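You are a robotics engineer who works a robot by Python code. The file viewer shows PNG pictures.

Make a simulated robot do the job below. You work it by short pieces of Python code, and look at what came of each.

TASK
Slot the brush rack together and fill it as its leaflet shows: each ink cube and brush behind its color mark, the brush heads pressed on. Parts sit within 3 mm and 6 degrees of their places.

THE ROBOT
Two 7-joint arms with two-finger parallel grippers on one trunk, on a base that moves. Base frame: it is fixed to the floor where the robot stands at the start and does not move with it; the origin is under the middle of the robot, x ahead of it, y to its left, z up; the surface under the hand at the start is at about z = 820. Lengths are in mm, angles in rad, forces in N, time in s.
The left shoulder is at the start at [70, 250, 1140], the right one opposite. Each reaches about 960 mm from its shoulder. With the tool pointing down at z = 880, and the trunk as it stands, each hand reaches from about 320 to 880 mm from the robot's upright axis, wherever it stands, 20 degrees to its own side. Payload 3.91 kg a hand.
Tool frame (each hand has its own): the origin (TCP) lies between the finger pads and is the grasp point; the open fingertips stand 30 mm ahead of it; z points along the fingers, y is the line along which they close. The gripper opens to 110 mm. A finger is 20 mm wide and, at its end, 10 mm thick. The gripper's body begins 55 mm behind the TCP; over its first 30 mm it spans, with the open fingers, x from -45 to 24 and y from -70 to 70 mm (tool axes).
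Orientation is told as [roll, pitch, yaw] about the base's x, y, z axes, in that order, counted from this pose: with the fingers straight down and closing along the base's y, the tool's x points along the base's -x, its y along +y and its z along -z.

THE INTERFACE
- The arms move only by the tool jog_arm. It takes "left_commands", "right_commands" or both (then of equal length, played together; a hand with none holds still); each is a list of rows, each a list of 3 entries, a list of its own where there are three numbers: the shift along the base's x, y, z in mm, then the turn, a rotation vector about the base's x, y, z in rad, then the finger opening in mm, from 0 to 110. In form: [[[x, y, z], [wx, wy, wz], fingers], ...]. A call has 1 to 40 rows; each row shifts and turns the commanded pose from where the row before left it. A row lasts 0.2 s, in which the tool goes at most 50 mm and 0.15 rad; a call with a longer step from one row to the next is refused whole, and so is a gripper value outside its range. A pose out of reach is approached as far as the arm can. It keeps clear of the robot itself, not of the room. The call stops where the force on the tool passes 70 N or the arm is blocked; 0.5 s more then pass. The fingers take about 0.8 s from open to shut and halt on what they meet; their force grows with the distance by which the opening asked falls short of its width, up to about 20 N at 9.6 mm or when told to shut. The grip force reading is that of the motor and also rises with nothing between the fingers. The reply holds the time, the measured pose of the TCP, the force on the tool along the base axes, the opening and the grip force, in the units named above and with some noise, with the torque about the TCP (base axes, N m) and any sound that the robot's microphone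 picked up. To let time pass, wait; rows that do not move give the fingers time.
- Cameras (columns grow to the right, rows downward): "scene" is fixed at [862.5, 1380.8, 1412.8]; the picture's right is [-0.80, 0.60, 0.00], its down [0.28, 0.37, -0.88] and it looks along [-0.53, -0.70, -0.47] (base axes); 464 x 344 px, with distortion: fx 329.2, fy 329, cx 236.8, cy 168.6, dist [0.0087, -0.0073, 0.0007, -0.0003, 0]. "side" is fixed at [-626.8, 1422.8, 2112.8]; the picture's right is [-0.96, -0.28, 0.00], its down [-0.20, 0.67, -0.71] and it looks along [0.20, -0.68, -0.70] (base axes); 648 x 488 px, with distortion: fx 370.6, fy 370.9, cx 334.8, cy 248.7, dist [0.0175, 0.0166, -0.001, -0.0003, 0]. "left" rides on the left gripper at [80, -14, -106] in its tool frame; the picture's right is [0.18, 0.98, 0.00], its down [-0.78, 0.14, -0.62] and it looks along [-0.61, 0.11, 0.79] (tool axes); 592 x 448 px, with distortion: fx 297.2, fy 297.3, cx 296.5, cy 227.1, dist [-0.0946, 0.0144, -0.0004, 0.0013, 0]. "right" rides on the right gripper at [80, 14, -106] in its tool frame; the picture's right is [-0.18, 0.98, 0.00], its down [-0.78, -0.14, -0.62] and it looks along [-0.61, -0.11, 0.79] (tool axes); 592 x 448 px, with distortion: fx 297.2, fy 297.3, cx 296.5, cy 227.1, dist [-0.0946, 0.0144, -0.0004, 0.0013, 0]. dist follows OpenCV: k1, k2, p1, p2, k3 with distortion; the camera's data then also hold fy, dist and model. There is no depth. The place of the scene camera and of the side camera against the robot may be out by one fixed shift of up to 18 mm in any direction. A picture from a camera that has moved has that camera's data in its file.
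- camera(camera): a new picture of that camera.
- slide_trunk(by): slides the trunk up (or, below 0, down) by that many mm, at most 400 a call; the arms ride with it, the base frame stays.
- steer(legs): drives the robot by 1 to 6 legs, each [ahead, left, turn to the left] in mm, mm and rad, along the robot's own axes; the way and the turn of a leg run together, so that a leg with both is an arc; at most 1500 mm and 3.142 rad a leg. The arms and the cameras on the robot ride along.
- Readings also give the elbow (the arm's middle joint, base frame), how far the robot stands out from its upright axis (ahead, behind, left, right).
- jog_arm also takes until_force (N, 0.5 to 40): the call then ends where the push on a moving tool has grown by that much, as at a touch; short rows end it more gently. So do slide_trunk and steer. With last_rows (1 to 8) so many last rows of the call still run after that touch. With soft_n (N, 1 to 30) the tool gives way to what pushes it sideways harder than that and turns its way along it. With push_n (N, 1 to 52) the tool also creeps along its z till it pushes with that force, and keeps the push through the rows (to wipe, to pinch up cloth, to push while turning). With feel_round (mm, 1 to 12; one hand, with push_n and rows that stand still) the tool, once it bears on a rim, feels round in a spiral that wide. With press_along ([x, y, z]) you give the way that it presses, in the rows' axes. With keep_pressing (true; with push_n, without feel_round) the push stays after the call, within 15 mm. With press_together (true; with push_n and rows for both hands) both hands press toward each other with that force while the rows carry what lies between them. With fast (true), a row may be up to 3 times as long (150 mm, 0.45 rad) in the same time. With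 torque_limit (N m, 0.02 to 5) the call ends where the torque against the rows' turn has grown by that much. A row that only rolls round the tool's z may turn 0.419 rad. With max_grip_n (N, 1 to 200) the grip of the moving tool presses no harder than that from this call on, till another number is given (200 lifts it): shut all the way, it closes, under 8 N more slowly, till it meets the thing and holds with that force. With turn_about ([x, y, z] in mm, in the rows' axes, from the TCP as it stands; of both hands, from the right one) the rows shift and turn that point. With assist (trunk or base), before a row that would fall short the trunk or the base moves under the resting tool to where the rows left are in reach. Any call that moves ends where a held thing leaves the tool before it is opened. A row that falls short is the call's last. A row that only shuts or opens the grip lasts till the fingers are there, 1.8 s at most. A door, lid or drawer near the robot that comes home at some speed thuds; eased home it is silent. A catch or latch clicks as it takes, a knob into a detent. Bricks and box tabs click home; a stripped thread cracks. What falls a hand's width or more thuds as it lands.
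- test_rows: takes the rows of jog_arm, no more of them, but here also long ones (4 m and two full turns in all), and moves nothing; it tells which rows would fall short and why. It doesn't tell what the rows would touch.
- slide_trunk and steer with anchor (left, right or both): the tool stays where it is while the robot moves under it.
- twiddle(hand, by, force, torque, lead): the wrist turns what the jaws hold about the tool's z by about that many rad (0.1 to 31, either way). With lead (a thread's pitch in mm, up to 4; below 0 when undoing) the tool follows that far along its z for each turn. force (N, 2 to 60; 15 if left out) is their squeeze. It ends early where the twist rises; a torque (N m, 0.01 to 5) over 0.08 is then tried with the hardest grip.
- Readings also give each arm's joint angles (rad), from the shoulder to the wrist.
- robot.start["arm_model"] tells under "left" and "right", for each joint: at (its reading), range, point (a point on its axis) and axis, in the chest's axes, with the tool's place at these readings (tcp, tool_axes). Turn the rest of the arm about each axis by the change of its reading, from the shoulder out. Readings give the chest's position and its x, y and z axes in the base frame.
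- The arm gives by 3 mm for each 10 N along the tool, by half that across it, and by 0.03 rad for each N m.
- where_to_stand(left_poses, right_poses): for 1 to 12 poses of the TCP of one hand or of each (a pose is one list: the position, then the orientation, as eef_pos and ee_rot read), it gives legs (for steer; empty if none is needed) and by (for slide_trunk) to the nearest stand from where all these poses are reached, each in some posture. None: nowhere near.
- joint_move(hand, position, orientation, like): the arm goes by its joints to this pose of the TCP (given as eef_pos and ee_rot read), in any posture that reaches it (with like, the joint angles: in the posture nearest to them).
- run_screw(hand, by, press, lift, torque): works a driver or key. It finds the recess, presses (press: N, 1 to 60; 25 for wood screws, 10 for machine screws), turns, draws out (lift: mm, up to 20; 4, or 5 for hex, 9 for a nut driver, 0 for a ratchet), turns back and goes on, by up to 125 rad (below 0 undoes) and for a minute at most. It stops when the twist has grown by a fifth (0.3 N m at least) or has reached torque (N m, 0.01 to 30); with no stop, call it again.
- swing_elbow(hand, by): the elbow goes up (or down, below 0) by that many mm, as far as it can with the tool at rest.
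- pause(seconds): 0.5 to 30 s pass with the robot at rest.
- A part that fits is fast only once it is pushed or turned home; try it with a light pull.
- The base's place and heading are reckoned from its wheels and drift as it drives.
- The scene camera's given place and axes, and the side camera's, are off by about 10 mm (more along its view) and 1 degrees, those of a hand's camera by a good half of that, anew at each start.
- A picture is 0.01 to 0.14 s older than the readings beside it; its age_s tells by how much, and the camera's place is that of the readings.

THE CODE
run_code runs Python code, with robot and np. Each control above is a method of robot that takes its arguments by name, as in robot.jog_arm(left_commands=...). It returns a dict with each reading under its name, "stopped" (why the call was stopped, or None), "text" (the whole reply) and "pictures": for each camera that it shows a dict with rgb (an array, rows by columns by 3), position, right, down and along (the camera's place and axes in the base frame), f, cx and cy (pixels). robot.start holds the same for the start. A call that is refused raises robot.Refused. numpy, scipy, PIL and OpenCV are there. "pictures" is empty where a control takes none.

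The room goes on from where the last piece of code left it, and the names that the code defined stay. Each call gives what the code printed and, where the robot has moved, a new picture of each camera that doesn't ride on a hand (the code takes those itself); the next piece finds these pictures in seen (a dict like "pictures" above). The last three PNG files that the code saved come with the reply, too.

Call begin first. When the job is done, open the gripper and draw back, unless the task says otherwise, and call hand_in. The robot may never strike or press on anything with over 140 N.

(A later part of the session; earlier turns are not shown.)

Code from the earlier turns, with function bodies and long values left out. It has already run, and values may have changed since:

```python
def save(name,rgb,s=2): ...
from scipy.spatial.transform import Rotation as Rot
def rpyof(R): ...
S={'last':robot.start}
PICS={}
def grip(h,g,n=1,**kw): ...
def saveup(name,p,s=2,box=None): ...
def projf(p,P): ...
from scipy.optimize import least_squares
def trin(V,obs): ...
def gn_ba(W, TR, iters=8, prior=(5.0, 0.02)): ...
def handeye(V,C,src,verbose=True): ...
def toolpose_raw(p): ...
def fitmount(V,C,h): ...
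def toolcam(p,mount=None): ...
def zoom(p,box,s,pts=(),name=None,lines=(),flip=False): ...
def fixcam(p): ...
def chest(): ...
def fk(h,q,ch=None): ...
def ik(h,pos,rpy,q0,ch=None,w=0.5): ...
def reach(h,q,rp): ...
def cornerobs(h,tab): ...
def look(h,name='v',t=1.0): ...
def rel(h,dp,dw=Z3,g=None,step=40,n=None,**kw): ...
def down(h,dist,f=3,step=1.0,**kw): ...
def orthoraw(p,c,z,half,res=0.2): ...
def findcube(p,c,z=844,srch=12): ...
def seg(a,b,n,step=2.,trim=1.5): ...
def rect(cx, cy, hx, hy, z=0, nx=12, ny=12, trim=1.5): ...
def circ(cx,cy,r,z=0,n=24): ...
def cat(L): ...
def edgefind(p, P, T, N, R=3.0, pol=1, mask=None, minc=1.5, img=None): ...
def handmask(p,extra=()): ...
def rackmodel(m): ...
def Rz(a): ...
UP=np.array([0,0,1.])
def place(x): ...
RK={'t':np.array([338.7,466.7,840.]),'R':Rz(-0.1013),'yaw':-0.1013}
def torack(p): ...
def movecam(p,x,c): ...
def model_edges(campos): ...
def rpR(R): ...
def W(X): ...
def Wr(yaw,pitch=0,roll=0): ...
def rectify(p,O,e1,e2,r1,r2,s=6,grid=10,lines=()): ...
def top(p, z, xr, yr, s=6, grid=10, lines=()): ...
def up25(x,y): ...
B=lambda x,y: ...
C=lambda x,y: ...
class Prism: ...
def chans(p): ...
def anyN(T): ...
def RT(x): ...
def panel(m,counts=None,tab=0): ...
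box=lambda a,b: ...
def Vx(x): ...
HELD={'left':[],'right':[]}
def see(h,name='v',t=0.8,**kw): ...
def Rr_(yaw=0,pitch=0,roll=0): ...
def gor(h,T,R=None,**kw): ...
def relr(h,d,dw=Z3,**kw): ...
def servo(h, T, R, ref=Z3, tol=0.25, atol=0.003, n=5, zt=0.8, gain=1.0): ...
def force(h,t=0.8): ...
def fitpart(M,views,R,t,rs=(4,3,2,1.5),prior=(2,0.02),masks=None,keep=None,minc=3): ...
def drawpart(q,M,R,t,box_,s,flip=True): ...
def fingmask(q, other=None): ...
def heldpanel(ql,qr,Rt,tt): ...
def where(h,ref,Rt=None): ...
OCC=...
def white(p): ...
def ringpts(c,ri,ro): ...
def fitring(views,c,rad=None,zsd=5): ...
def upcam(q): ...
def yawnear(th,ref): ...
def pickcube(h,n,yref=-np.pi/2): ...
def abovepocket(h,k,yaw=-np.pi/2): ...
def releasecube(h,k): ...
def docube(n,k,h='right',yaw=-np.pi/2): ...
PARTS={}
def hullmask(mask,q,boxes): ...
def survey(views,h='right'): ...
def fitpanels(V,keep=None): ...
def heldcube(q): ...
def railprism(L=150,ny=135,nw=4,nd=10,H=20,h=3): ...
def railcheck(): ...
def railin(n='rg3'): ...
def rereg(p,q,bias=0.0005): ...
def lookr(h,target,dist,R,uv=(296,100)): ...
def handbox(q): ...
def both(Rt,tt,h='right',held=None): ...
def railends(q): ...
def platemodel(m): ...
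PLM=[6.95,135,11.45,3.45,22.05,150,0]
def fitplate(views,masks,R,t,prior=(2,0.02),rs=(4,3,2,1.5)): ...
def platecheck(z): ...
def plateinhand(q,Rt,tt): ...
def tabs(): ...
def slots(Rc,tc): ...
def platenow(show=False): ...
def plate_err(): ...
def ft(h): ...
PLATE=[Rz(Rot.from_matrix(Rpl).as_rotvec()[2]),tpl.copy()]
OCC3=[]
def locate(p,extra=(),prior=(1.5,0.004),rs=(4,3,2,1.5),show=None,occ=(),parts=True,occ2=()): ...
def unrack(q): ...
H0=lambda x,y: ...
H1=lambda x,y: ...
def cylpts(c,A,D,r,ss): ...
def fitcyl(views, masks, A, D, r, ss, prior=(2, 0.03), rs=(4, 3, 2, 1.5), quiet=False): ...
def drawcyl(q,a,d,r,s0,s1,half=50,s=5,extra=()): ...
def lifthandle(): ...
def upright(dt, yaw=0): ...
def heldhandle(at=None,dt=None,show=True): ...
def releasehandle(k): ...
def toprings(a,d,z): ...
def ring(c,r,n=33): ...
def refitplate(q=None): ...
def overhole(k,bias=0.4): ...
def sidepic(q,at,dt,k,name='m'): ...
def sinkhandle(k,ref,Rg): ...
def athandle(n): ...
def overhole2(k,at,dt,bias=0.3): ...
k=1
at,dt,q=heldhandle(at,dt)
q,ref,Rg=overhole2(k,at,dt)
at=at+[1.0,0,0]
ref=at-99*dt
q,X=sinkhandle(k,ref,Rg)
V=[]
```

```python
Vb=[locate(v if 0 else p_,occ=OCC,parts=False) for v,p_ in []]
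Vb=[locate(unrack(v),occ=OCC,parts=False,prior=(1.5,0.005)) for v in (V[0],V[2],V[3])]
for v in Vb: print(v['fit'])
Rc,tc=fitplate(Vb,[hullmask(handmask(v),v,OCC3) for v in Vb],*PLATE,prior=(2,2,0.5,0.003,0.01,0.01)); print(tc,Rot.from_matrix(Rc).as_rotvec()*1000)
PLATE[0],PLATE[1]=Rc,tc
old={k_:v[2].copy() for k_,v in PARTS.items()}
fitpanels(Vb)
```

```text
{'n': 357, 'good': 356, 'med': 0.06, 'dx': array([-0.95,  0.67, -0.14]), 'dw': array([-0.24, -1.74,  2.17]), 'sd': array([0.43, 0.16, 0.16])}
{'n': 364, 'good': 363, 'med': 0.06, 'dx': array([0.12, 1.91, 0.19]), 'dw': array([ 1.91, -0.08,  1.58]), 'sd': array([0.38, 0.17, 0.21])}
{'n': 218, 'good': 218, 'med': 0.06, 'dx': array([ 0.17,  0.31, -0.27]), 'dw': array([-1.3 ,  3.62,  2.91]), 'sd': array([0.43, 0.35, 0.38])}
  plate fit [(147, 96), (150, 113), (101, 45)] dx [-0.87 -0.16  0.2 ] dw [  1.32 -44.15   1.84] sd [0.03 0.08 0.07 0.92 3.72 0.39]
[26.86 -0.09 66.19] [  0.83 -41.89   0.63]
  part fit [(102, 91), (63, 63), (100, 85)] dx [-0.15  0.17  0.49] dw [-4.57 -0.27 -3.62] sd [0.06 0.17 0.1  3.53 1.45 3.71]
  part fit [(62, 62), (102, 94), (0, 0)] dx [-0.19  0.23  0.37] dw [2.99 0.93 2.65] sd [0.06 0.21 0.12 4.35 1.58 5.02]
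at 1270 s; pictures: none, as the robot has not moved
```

```python
print(PLM)
PLATE[0],PLATE[1]=np.eye(3),np.array([27.7,0,65.97])
def platelines(q,R,t,th=4):
    hx,hy=PLM[4],PLM[5]; c=np.array([[-hx,-hy,0],[hx,-hy,0],[hx,hy,0],[-hx,hy,0],[-hx,-hy,0]]); L=[]
    for a,b in zip(c[:-1],c[1:]):
        P=np.linspace(a,b,41); L+=[projf(q,P[i:i+2]@R.T+t) for i in range(0,40,2)]
    P=np.linspace(c[3],c[4],41)-[0,0,th]; L+=[projf(q,P[i:i+2]@R.T+t) for i in range(0,40,2)]
    return L
zoom(Vb[0],(40,20,440,200),4,lines=platelines(Vb[0],*PLATE),name='a',flip=True)
zoom(Vb[1],(200,60,560,230),4,lines=platelines(Vb[1],*PLATE),name='b',flip=True);
```

```text
[6.95, 135, 11.45, 3.45, 22.05, 150, 0]
at 1270 s; pictures: a.png, b.png
```

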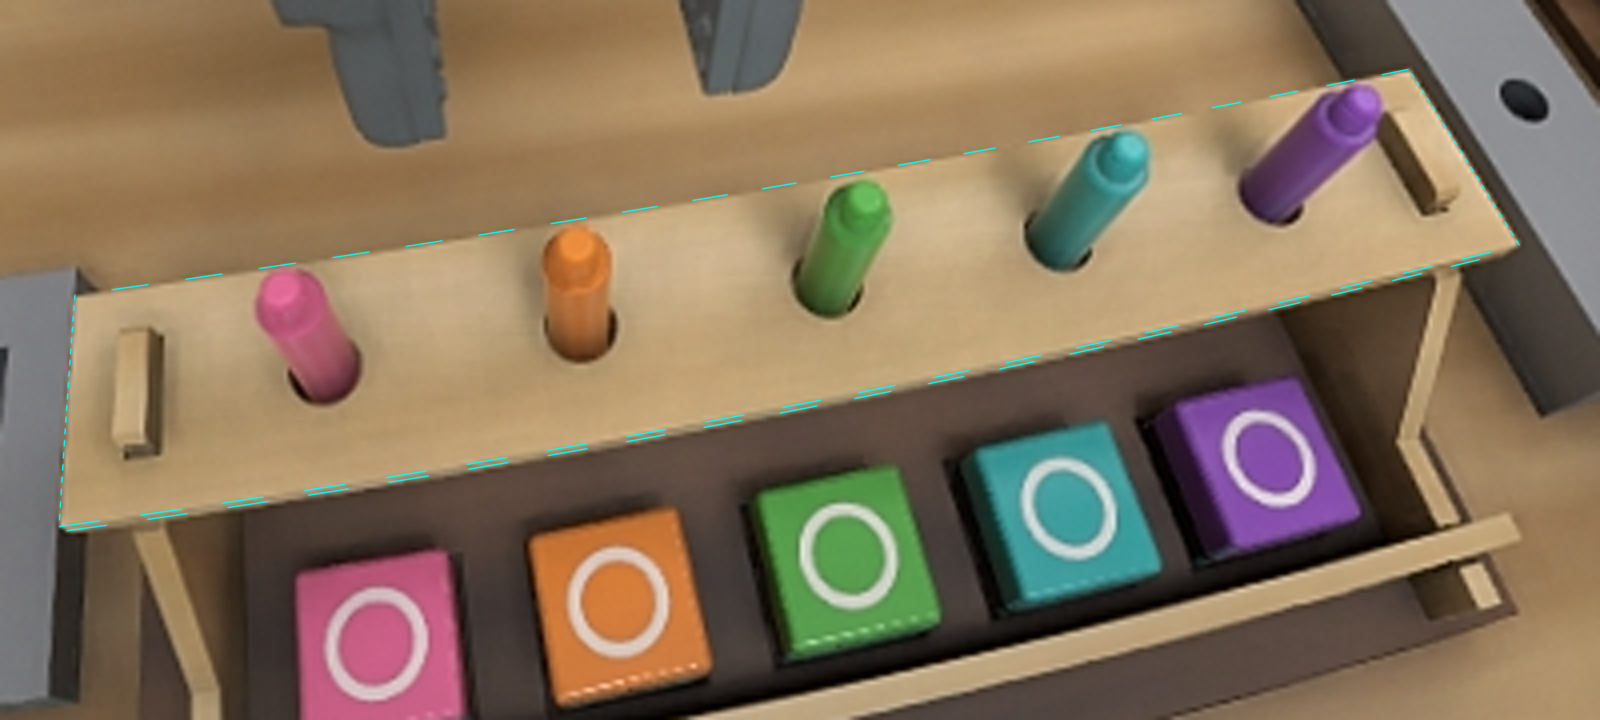

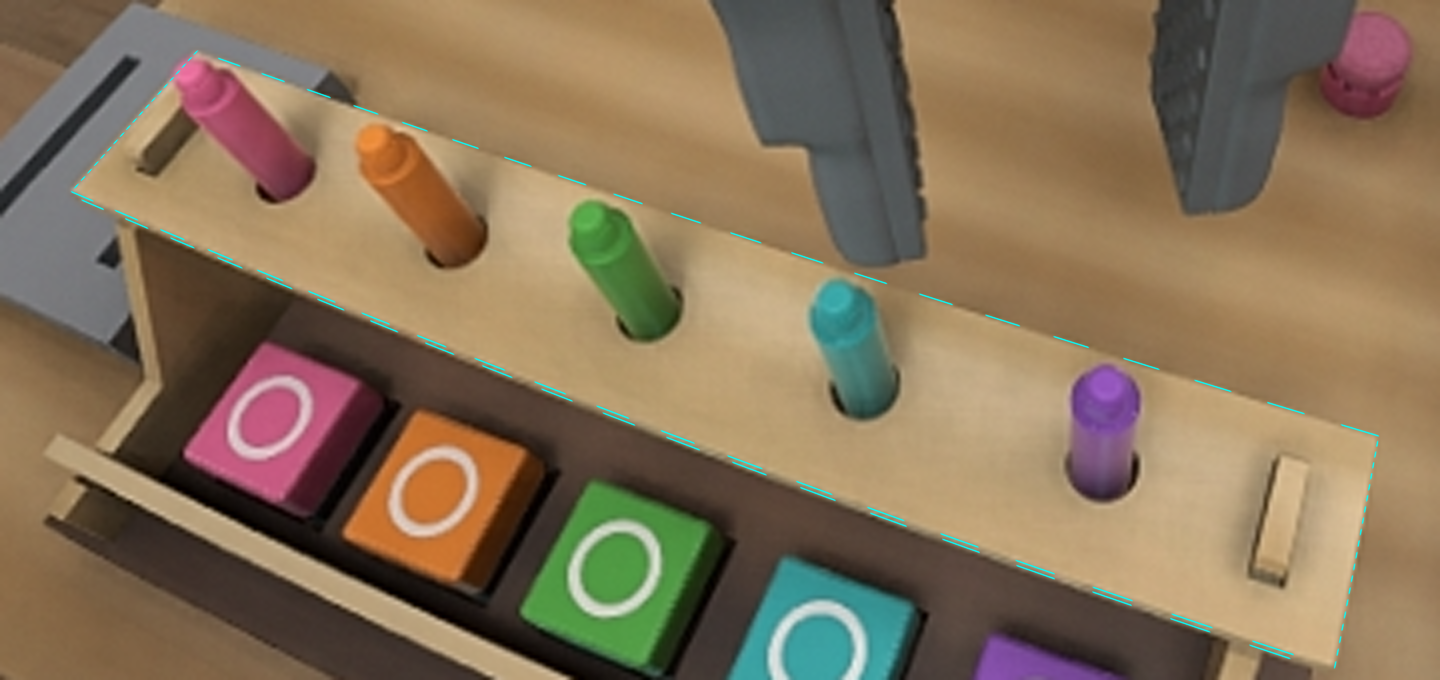

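```python
def refitplate2(views):
    R,t=PLATE; x=np.zeros(3); pr=np.array([1,1,0.01])
    P2,T2=rect(0,0,PLM[4],PLM[5],nx=10,ny=60,trim=3)
    cur=lambda x:(Rz(x[2])@R,t+[x[0],x[1],0])
    for Rr in (3,2,1.5):
        Rc,tc=cur(x); E=[]
        for q in views:
            v=Rc.T@(q['position']-tc)-P2; v/=np.linalg.norm(v,axis=1,keepdims=True); kk=(np.cross(T2,UP)*v).sum(1)<-0.02
            u,n,ok,b=edgefind(q,P2@Rc.T+tc,-T2@Rc.T,np.cross(-T2,UP)@Rc.T,Rr,1,hullmask(handmask(q),q,OCC3),4); E.append((u,n,ok&kk))
        def res(x):
            Rc,tc=cur(x); return np.concatenate([((projf(q,P2[ok]@Rc.T+tc)-u[ok])*n[ok]).sum(1) for q,(u,n,ok) in zip(views,E)])
        def f(x):
            r=res(x); sc=0.15*Rr; return np.r_[np.sign(r)*sc*np.sqrt(np.log1p((r/sc)**2))/0.3,x/pr]
        x=least_squares(f,x,x_scale=pr).x
    PLATE[0],PLATE[1]=cur(x); r=res(x); print('  plate',PLATE[1],Rot.from_matrix(PLATE[0]).as_rotvec()*1000,len(r),int((abs(r)<0.4).sum()))
refitplate2(Vb)
V2=[locate(unrack(v),occ=OCC,prior=(1.5,0.005)) for v in V]
for v in V2: print(v['fit'])
KOF=dict(pink=2,orange=1,green=0,teal=-1,purple=-2); AX={}
for nm_,k in KOF.items():
    vs=[V2[0],V2[2],V2[3]]
    AX[nm_]=fitcyl(vs,[handmask(v) for v in vs],[27.7,50*k,85],UP,5.9,[np.arange(-16,14,1.)]*3,prior=(1.5,0.012),rs=(3,2,1.5))
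ims=[]
for nm_,k in KOF.items():
    a,d=AX[nm_]; row=[]
    for q_ in (V2[0],V2[2],V2[4]):
        u=projf(q_,np.array([[28,50*k,96.]]))[0].astype(int); u=np.clip(u,20,[572,428])
        row.append(zoom(q_,(u[0]-18,u[1]-18,u[0]+18,u[1]+18),8,lines=[projf(q_,e) for e in toprings(a,d,[(100,6),(109,2.6)])],flip=True))
    ims.append(np.vstack(row))
save('m',np.hstack(ims),1)
```

```text
plate [27.36 -0.06 65.97] [0.   0.   0.19] 155 151
{'n': 727, 'good': 678, 'med': 0.1, 'dx': array([-0.66,  0.67, -0.17]), 'dw': array([-0.05, -0.38,  2.68]), 'sd': array([0.19, 0.12, 0.09])}
{'n': 81, 'good': 81, 'med': 0.06, 'dx': array([-0.85,  0.28, -1.19]), 'dw': array([1.24, 1.16, 1.95]), 'sd': array([0.5 , 0.69, 0.15])}
{'n': 760, 'good': 743, 'med': 0.09, 'dx': array([ 0.35,  1.74, -0.06]), 'dw': array([2.97, 0.48, 2.28]), 'sd': array([0.21, 0.11, 0.14])}
{'n': 460, 'good': 430, 'med': 0.09, 'dx': array([-0.1 ,  0.46, -0.42]), 'dw': array([-2.64,  1.61,  2.67]), 'sd': array([0.23, 0.2 , 0.19])}
{'n': 232, 'good': 204, 'med': 0.11, 'dx': array([-1.71,  1.83, -1.34]), 'dw': array([-6.94,  5.64,  7.24]), 'sd': array([0.3 , 0.71, 0.4 ])}
  cyl [(60, 53), (60, 48), (0, 0)] [28.52 99.9  85.  ] [8.05 1.82] r [5.77 5.73 5.9 ]
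  cyl [(58, 39), (59, 46), (60, 40)] [28.05 50.37 85.  ] [5.27 0.44] r [5.71 5.77 5.82]
  cyl [(59, 36), (60, 52), (60, 43)] [27.52 -0.03 85.  ] [ 10.25 -13.07] r [5.79 5.68 5.7 ]
  cyl [(60, 46), (56, 50), (60, 31)] [ 27.86 -50.09  85.  ] [ 5.77 -3.17] r [5.76 5.45 5.67]
  cyl [(59, 58), (59, 48), (58, 44)] [ 28.11 -99.44  85.  ] [12.51 -6.84] r [5.78 5.8  5.75]
at 1270 s; pictures: m.png
```

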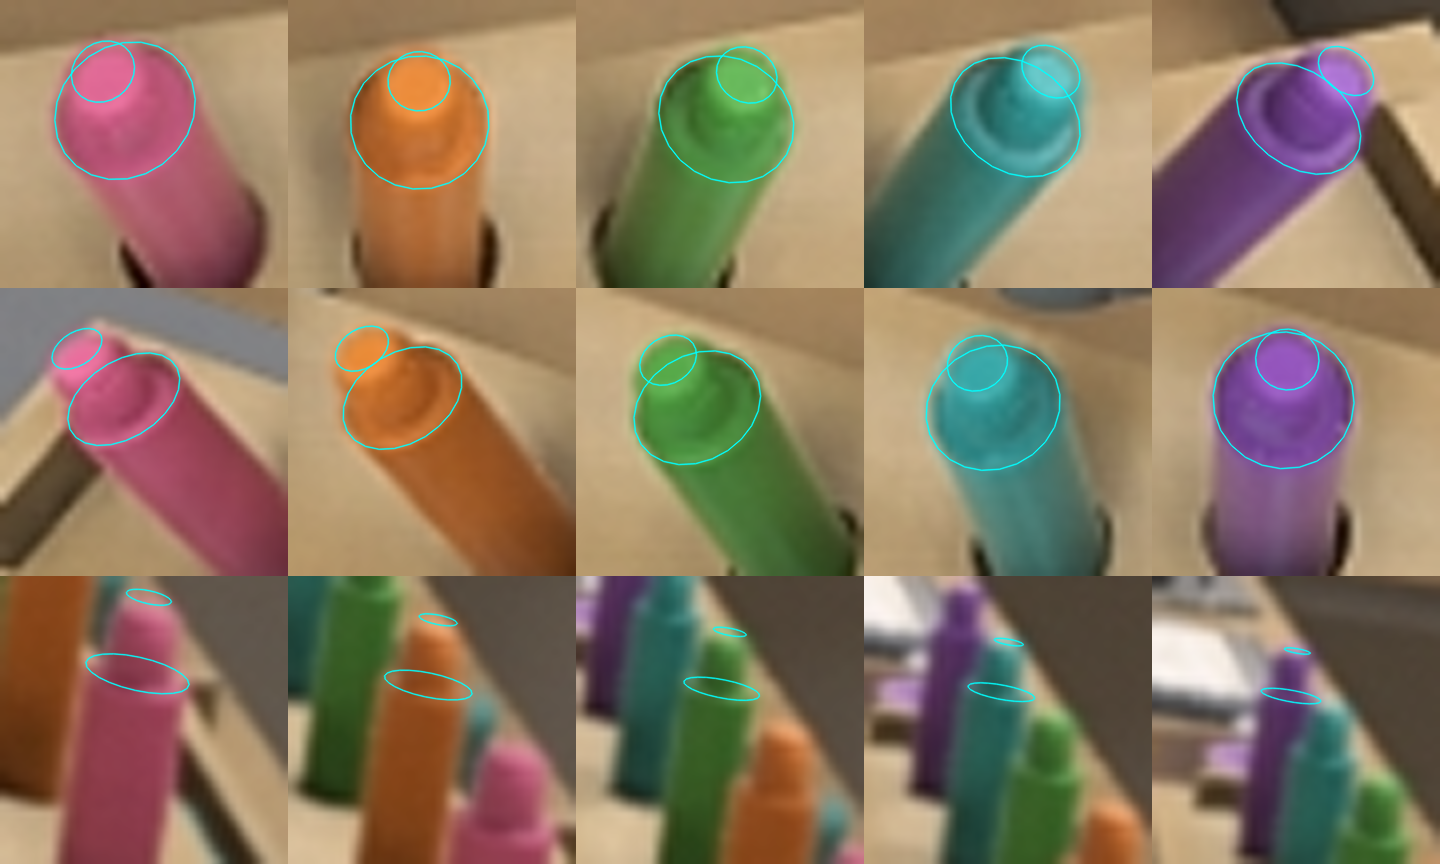

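```python
gor('right',[120,-110,200],Rr_(0),g=50,quiet=True)
HV2=[]
for T,R in [([185,-120,120],Rr_(0)),([215,-125,75],Rr_(0,-0.0)),([215,-110,80],Rr_(-0.7))]:
    if not reach('right',W(T),rpyof(RK['R']@R)): continue
    gor('right',T,R,quiet=True); HV2.append(torack(look('right','v',0.8)))
ims=[]
for q in HV2:
    u=projf(q,np.array([[194,-134,-7.]]))[0].astype(int); print(u); u=np.clip(u,45,[547,403])
    ims.append(zoom(q,(u[0]-45,u[1]-45,u[0]+45,u[1]+45),6,flip=True))
save('m',np.hstack(ims),1); saveup('a',PICS['v'],2)
```

```text
[281 138]
[276 116]
[249 146]
at 1278 s; pictures: scene, side, m.png, a.png
```

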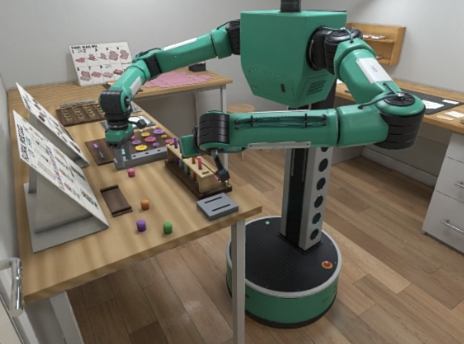

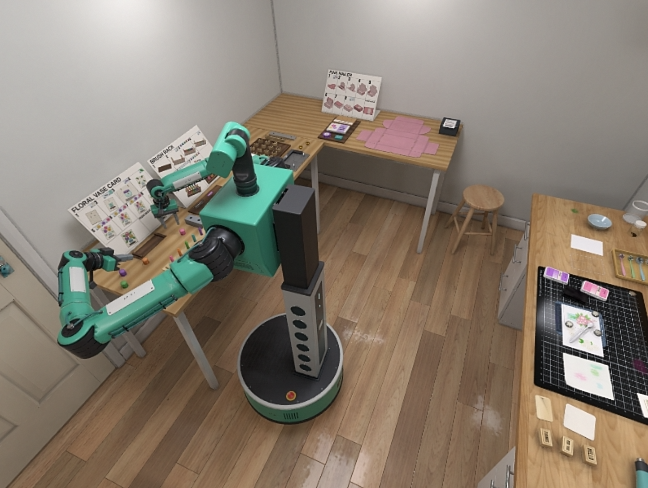

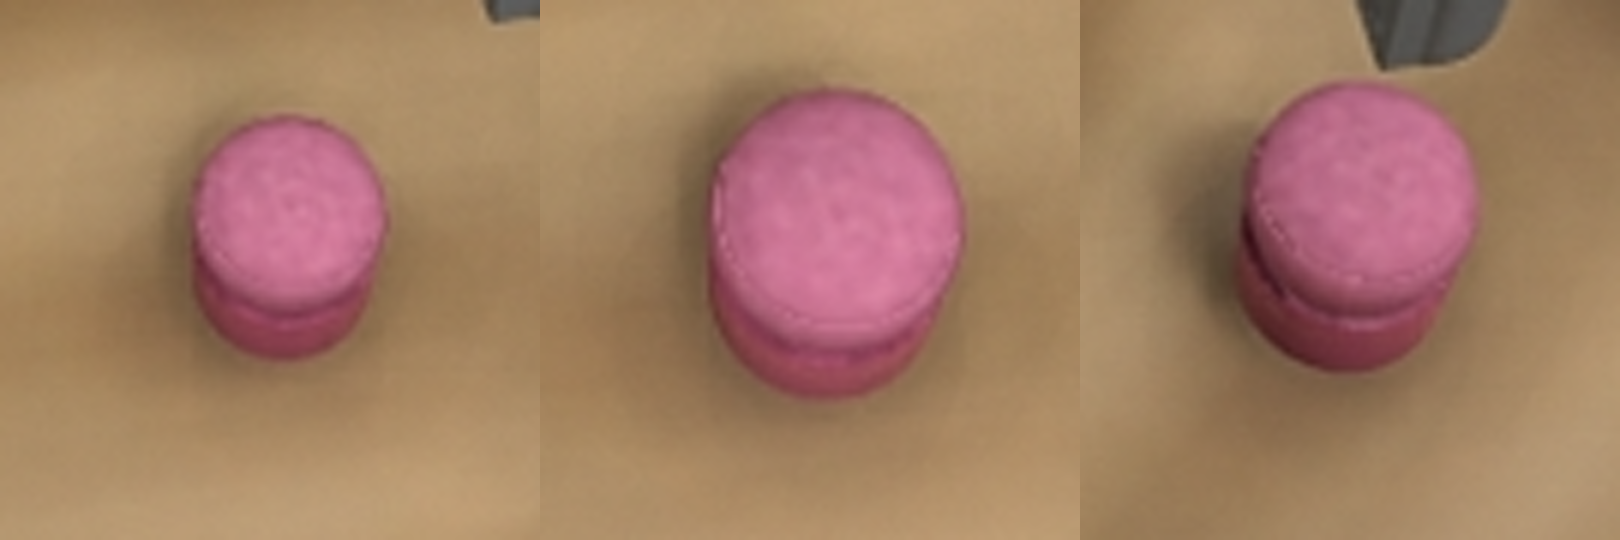

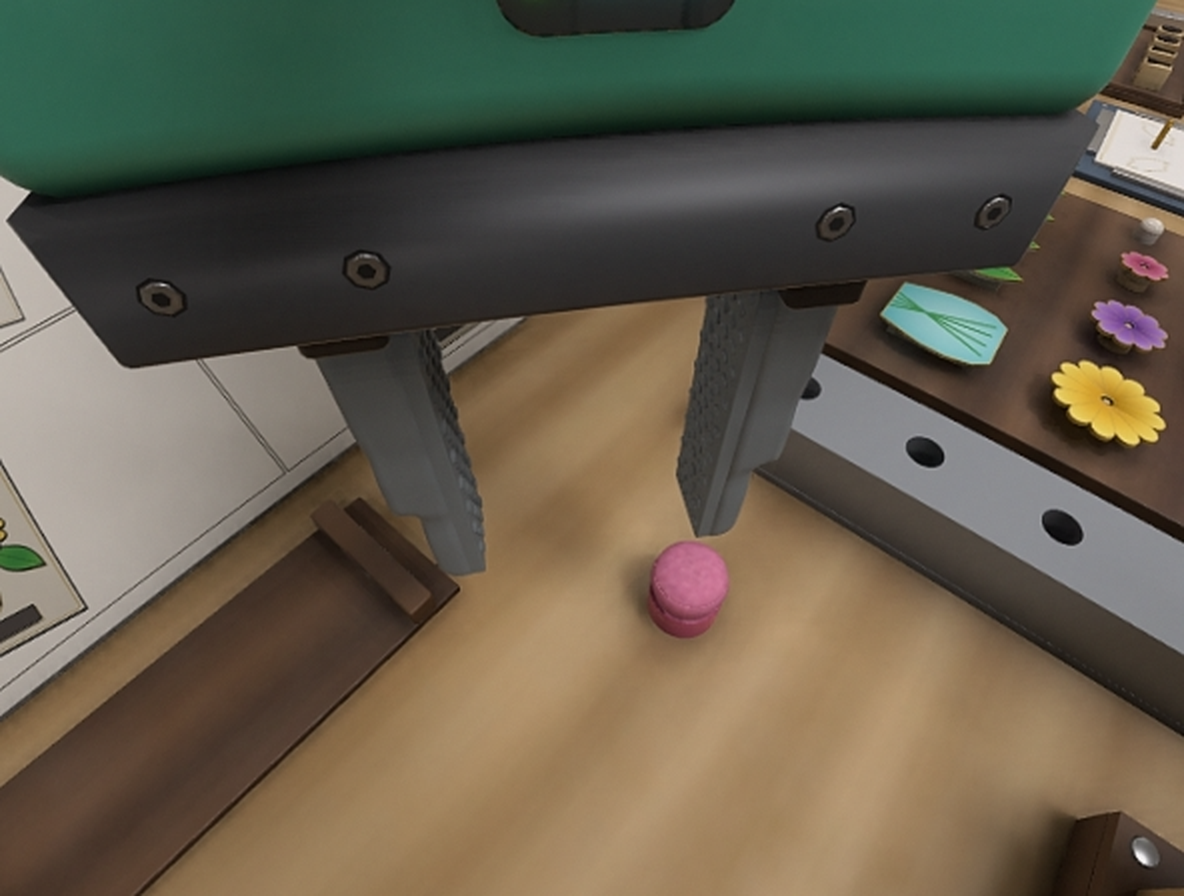

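```python
def headpts(cam_,c,d,r,hs=(1,10),top=None):
    # silhouette points of a head whose foot's middle is c and whose axis is d
    v=cam_-c; vh=v-(v@d)*d; e1=vh/np.linalg.norm(vh); e2=np.cross(d,e1); L=[]
    t=np.linspace(-1.35,1.35,28); N=np.cos(t)[:,None]*e1+np.sin(t)[:,None]*e2; T=np.cross(d,N)
    L.append((c+r*N,T,N-d)); L.append(cylpts(cam_,c,d,r,np.arange(hs[0],hs[1],1.)))
    if top is not None: L.append((c+d*top[1]-top[0]*N,T,-N+d))
    return [np.vstack(x) for x in zip(*L)]
def fithead(views,masks,c,d=UP,r=12.,prior=(3,3,0.01,0.002,0.2),hs=(1,10),top=None,rs=(6,4,3,2,1.5),quiet=False,tprior=0.01):
    c=np.array(c,float); pr=np.array(list(prior[:3])+[prior[3]]*2+[prior[4],tprior,tprior]); x=np.zeros(8)
    def cur(x):
        dd=d+np.r_[x[3:5],0]; return c+x[:3],dd/np.linalg.norm(dd),r+x[5],hs,None if top is None else np.array(top)+x[6:8]
    for Rr in rs:
        E=[edgefind(q,*headpts(q['position'],*cur(x)),Rr,0,m,3,chans(q)) for q,m in zip(views,masks)]
        def res(x): return [((projf(q,headpts(q['position'],*cur(x))[0])-e[0])*e[1]).sum(1)[e[2]] for q,e in zip(views,E)]
        def f(x):
            rr=np.concatenate(res(x)); sc=0.15*Rr; return np.r_[np.sign(rr)*sc*np.sqrt(np.log1p((rr/sc)**2))/0.3,x/pr]
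        x=least_squares(f,x,x_scale=pr).x
    o=cur(x)
    if not quiet: print('  head',[(len(v),int((abs(v)<0.4).sum())) for v in res(x)],o[0],o[1][:2]*1000,'r',round(o[2],2),o[4])
    return o
def drawhead(q,o,half=35,s=7,extra=()):
    P,T,N=headpts(q['position'],*o); u=np.clip(projf(q,np.array([o[0]+o[1]*8]))[0].astype(int),half,[592-half,448-half])
    return zoom(q,(u[0]-half,u[1]-half,u[0]+half,u[1]+half),s,lines=list(np.stack([projf(q,P-0.25*T),projf(q,P+0.25*T)],1))+[projf(q,e) for e in extra],flip=True)
ims=[]
for q in HV2:
    o=fithead([q],[handmask(q)],[194,-134,-20],top=(11,23),tprior=1,prior=(3,3,0.01,0.001,0.5)); ims.append(drawhead(q,o))
save('m',np.hstack(ims),1)
q=V2[4]; u=projf(q,np.array([[194,-134,-7.]]))[0].astype(int); zoom(q,(u[0]-20,u[1]-20,u[0]+20,u[1]+20),14,flip=True,name='a',lines=[projf(q,ring([194,-134,z_],12)) for z_ in(-20,-10,0)]);
```

```text
head [(73, 69)] [ 197.03 -137.36  -20.  ] [0.05 0.13] r 12.47 [11.44 23.02]
  head [(71, 60)] [ 195.84 -136.81  -20.  ] [0.   0.03] r 12.37 [11.68 22.42]
  head [(67, 56)] [ 195.99 -138.5   -20.  ] [0.21 0.05] r 12.41 [12.21 23.13]
at 1278 s; pictures: m.png, a.png
```

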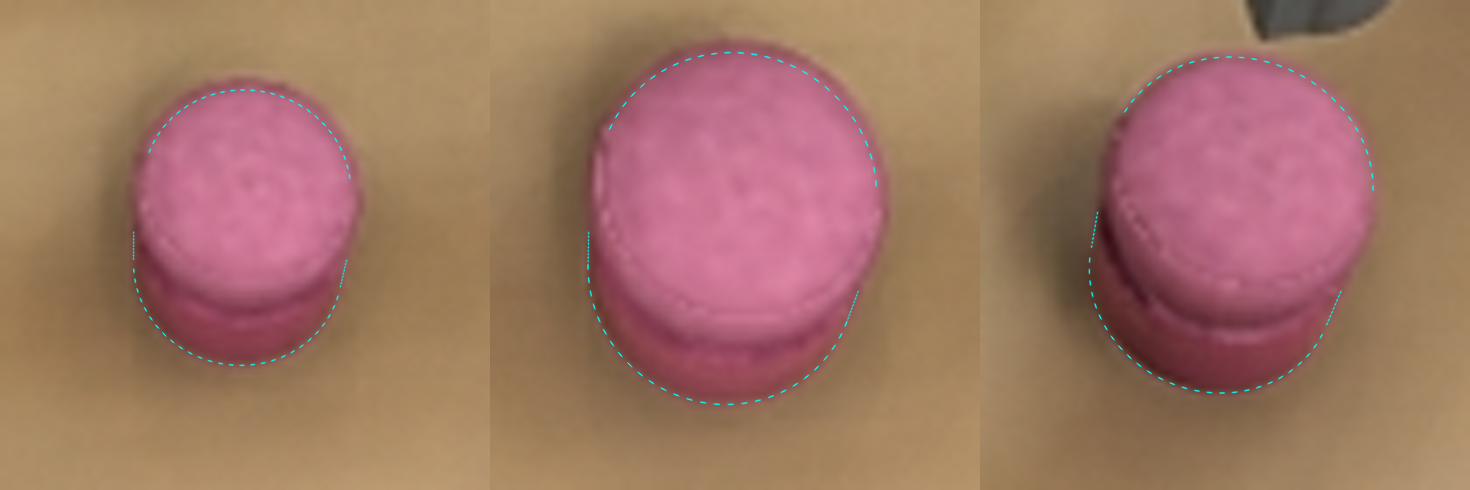

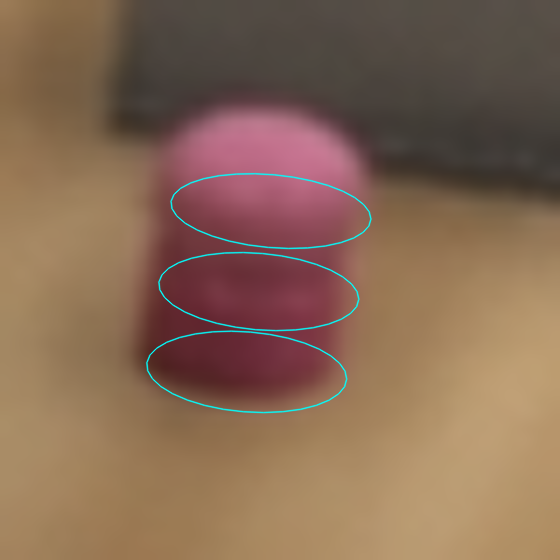

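```python
def athead(c,yaw=0,h='right',g=44,zhi=110):
    R=Rr_(yaw); c=np.array([c[0],c[1],-20.])
    gor(h,[c[0],c[1],zhi],R,g=g,quiet=True); gor(h,[c[0],c[1],58],R,step=15,quiet=True)
    q=torack(look(h,'v',0.8)); o=fithead([q],[handmask(q)],c,r=12.4,prior=(4,4,0.01,0.001,0.1)); c=o[0]
    e=c+[0,0,34]-q['T']; assert np.linalg.norm(e[:2])<8
    relr(h,[e[0],e[1],-8],step=3,quiet=True)
    r=relr(h,[0,0,e[2]+8+3],step=4,until_force=3,quiet=True); assert not r['stopped']
    for i in range(4):
        q=torack(look(h,'v',0.8)); o=fithead([q],[handmask(q)],c,r=12.4,prior=(2,2,0.01,0.001,0.1),rs=(4,3,2,1.5)); c=o[0]; e=c+[0,0,34]-q['T']; print('  off',e,'tilt',Rot.from_matrix(q['R']@R.T).as_rotvec()*1000)
        if (abs(e[:2]).max()<0.7 and abs(e[2])<0.9) or i==3: break
        assert np.linalg.norm(e)<8
        r=relr(h,e*0.8,step=2,until_force=3,quiet=True); assert not r['stopped']
    save('m',drawhead(q,o,60,5),1); S['hq']=q; S['ho']=o
    return q,o
q,o=athead([196,-137]); saveup('a',PICS['v'],2)
```

```text
head [(45, 39)] [ 195.87 -137.99  -20.  ] [-0.01 -0.06] r 12.33 None
  head [(46, 39)] [ 197.29 -138.23  -20.  ] [-0.02  0.  ] r 12.52 None
  off [ 1.4  -0.47 -2.63] tilt [-0.86 -1.6  -2.49]
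  head [(46, 44)] [ 196.63 -138.12  -20.  ] [-0.02 -0.06] r 12.49 None
  off [-0.27 -0.4  -0.31] tilt [-0.86 -0.18 -2.07]
at 1288 s; pictures: scene, side, m.png, a.png
```

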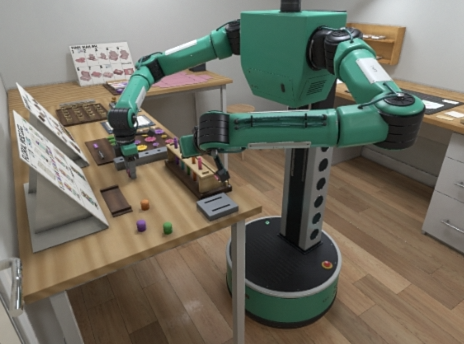

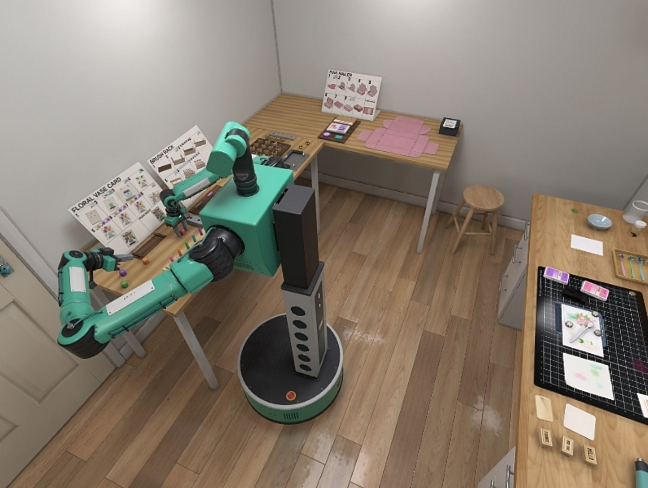

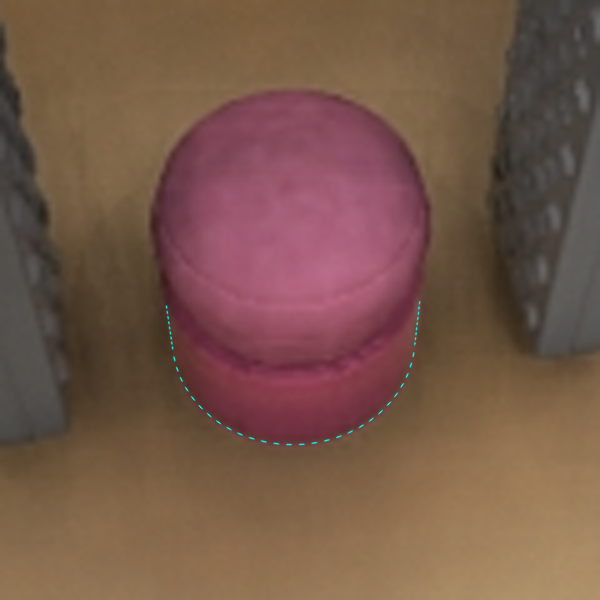

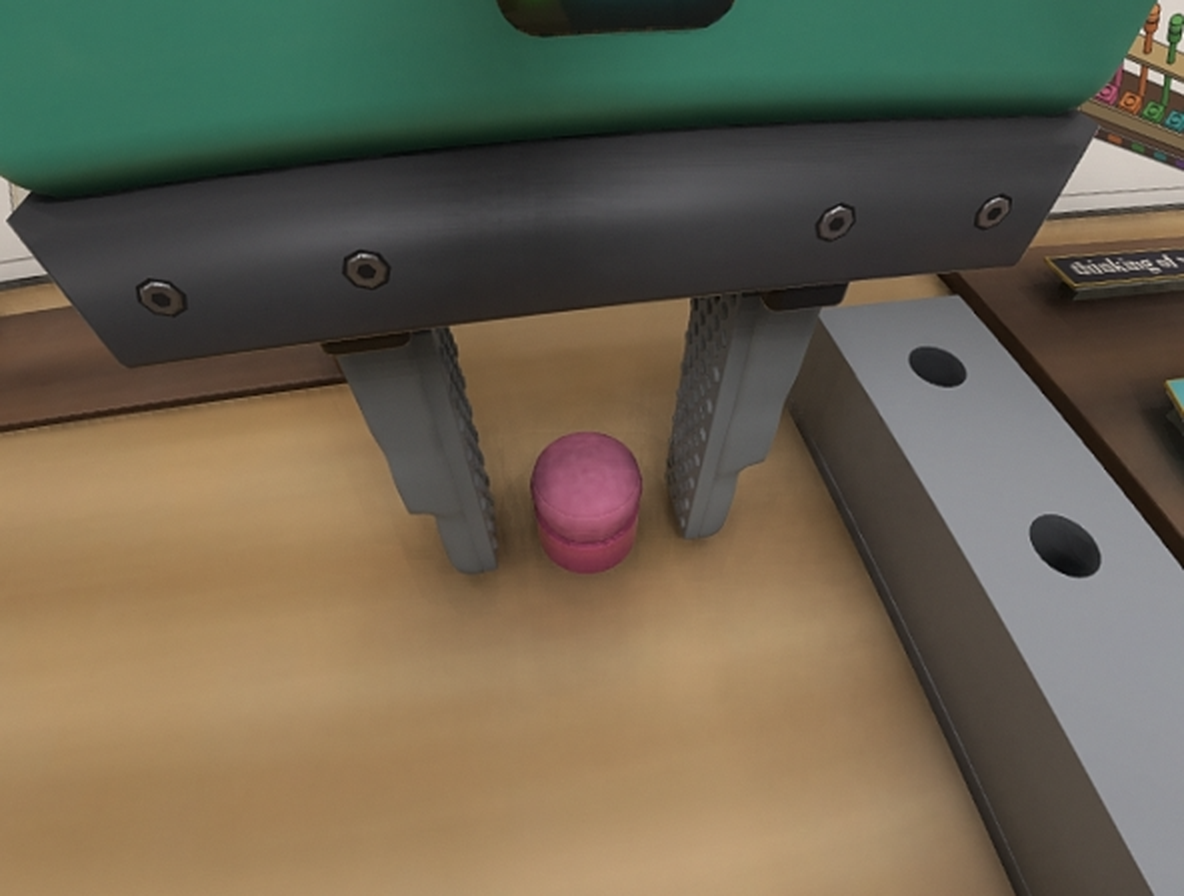

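```python
def lifthead(h='right',gn=16):
    grip(h,30,max_grip_n=gn,quiet=True); grip(h,0,quiet=True); grip(h,0,2); ft(h)
    assert 21<S['last'][h+'_gripper_width']<26
    q=torack(look(h,'v',0)); o=fithead([q],[handmask(q)],S['ho'][0],r=12.4,prior=(2,2,0.01,0.001,0.05),rs=(4,3,2,1.5))
    ht=q['R'].T@(o[0]-q['T']); hd=q['R'].T@UP; print('  in hand',ht,hd[:2]*1000)
    r=relr(h,[0,0,20],step=4,quiet=True); assert not r['stopped']
    HELD[h]=[box((-14,-14,3),(14,14,37))]
    r=relr(h,[0,0,160],step=20,quiet=True); assert not r['stopped']
    return ht,hd
ht,hd=lifthead()
gor('right',[40,70,200],Rr_(0),step=30,quiet=True)
print(reach('right',W([40,100,290]),rpyof(RK['R']@Rr_(0,0,0.45))))
gor('right',[40,100,290],Rr_(0,0,0.45),step=20,quiet=True)
ql=torack(look('left','o',0.8)); qr=torack(look('right','v',0)); c=qr['T']+qr['R']@ht; u=projf(ql,c[None])[0].astype(int)
zoom(ql,(u[0]-35,u[1]-35,u[0]+35,u[1]+35),10,flip=True,name='m'); saveup('a',PICS['o'],2)
```

```text
right pos [521.  314.6 853.3] rot [-0.007, -0.007, -0.1] F [-0.9  0.3 -0.1] w 24.3 gf 15.8 stop None t 1289.9
  F [0.2  0.1  0.07] M [-0.031, 0.007, -0.01]
  head [(20, 20)] [ 195.18 -137.77  -20.  ] [-0.01  0.  ] r 12.4 None
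  in hand [ 0.68  0.08 33.16] [-6.28 -7.38]
True
at 1299 s; pictures: scene, side, m.png, a.png
```

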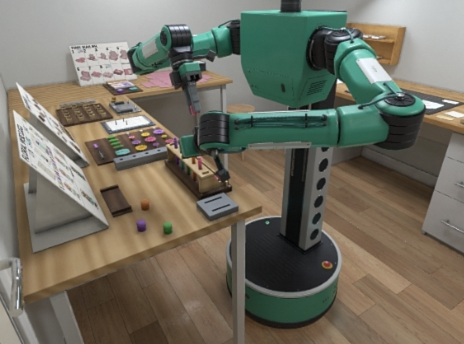

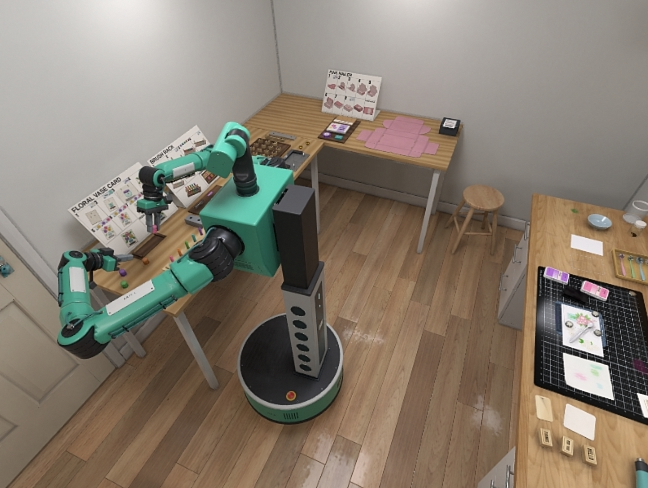

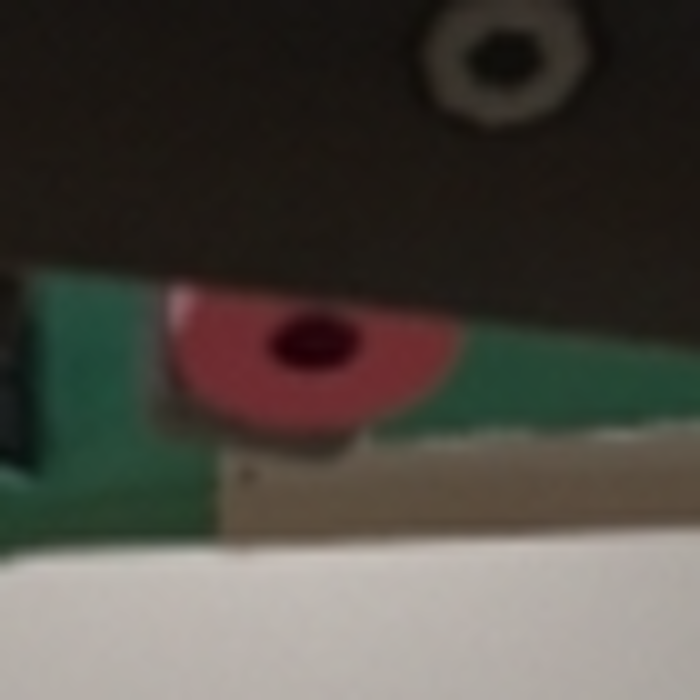

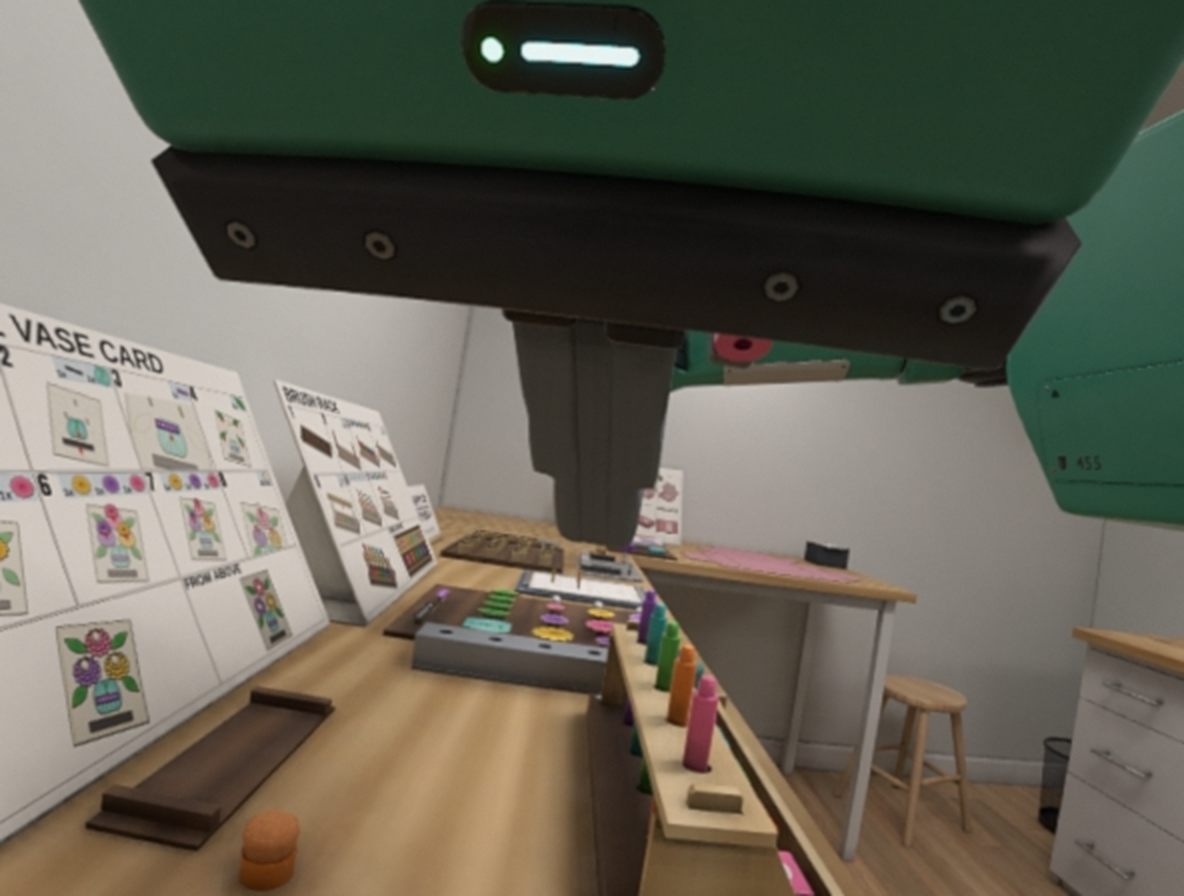

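```python
def tipof(nm,z=108): a,d=AX[nm]; return a+d*(z-a[2])/d[2]
def inhandhead(q,ht,hd,quiet=False):
    tcq=dict(q); c=q['T']+q['R']@ht
    o=fithead([q],[fingmask(q)],c,q['R']@hd,r=12.4,prior=(1.5,1.5,0.01,0.001,0.05),rs=(3,2,1.5),quiet=quiet); return q['R'].T@(o[0]-q['T']),o
def headside(q,ht,hd,nm,h='right',name='m'):
    o_='left' if h=='right' else 'right'
    ql=see(o_,name='o',t=0,occ2=handbox(q)+[np.array(b)@q['R'].T+q['T'] for b in HELD[h]]); o=(q['T']+q['R']@ht,q['R']@hd,12.4,(1,10),None); a,d=AX[nm]
    ex=toprings(a,d,[(100,6),(108.3,2.6)]); save(name,np.hstack([drawhead(q,o,40,7,ex),drawhead(ql,o,28,10,ex)]),1); return ql
gor('right',[28,100,200],Rr_(0),step=20,quiet=True)
gor('left',[115,235,150],Rr_(-np.pi/2-0.2,-0.95),step=15,quiet=True)
nm='pink'; Tp=tipof(nm); hd=np.array([hd[0],0,-1.]); Rg=upright(hd)
gor('right',Tp+[0,0,12]-Rg@ht,Rg,step=12,quiet=True)
q=servo('right',Tp+[0,0,8],Rg,ht,tol=0.6,atol=0.008,n=3,gain=0.7,zt=2)
ht2,o=inhandhead(q,ht,hd); print(ht,ht2)
ql=headside(q,ht2,hd,nm); print(ql['fit']); saveup('a',PICS['o'],2); saveup('b',PICS['v'],2)
```

```text
err [ 2.7   0.23 -5.1 ] [ 1.47 -2.02 -1.77] fit 601 0.12 [-0.46  1.27  0.39]
  err [ 0.67  0.31 -1.77] [ 1.31 -3.71 -1.9 ] fit 616 0.13 [-0.72  1.11 -0.  ]
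  err [-0.12  0.01 -0.57] [ 1.2  -4.23 -1.99] fit 614 0.12 [0.27 1.31 0.01]
  head [(46, 38)] [ 28.8   99.84 116.57] [4.21 1.13] r 12.36 None
[ 0.68  0.08 33.16] [ 0.71 -0.01 33.16]
{'n': 217, 'good': 166, 'med': 0.2, 'dx': array([-1.15,  1.93,  1.19]), 'dw': array([-1.72,  3.21,  6.79]), 'sd': array([0.22, 0.25, 0.26])}
at 1307 s; pictures: scene, side, m.png, a.png, b.png
```

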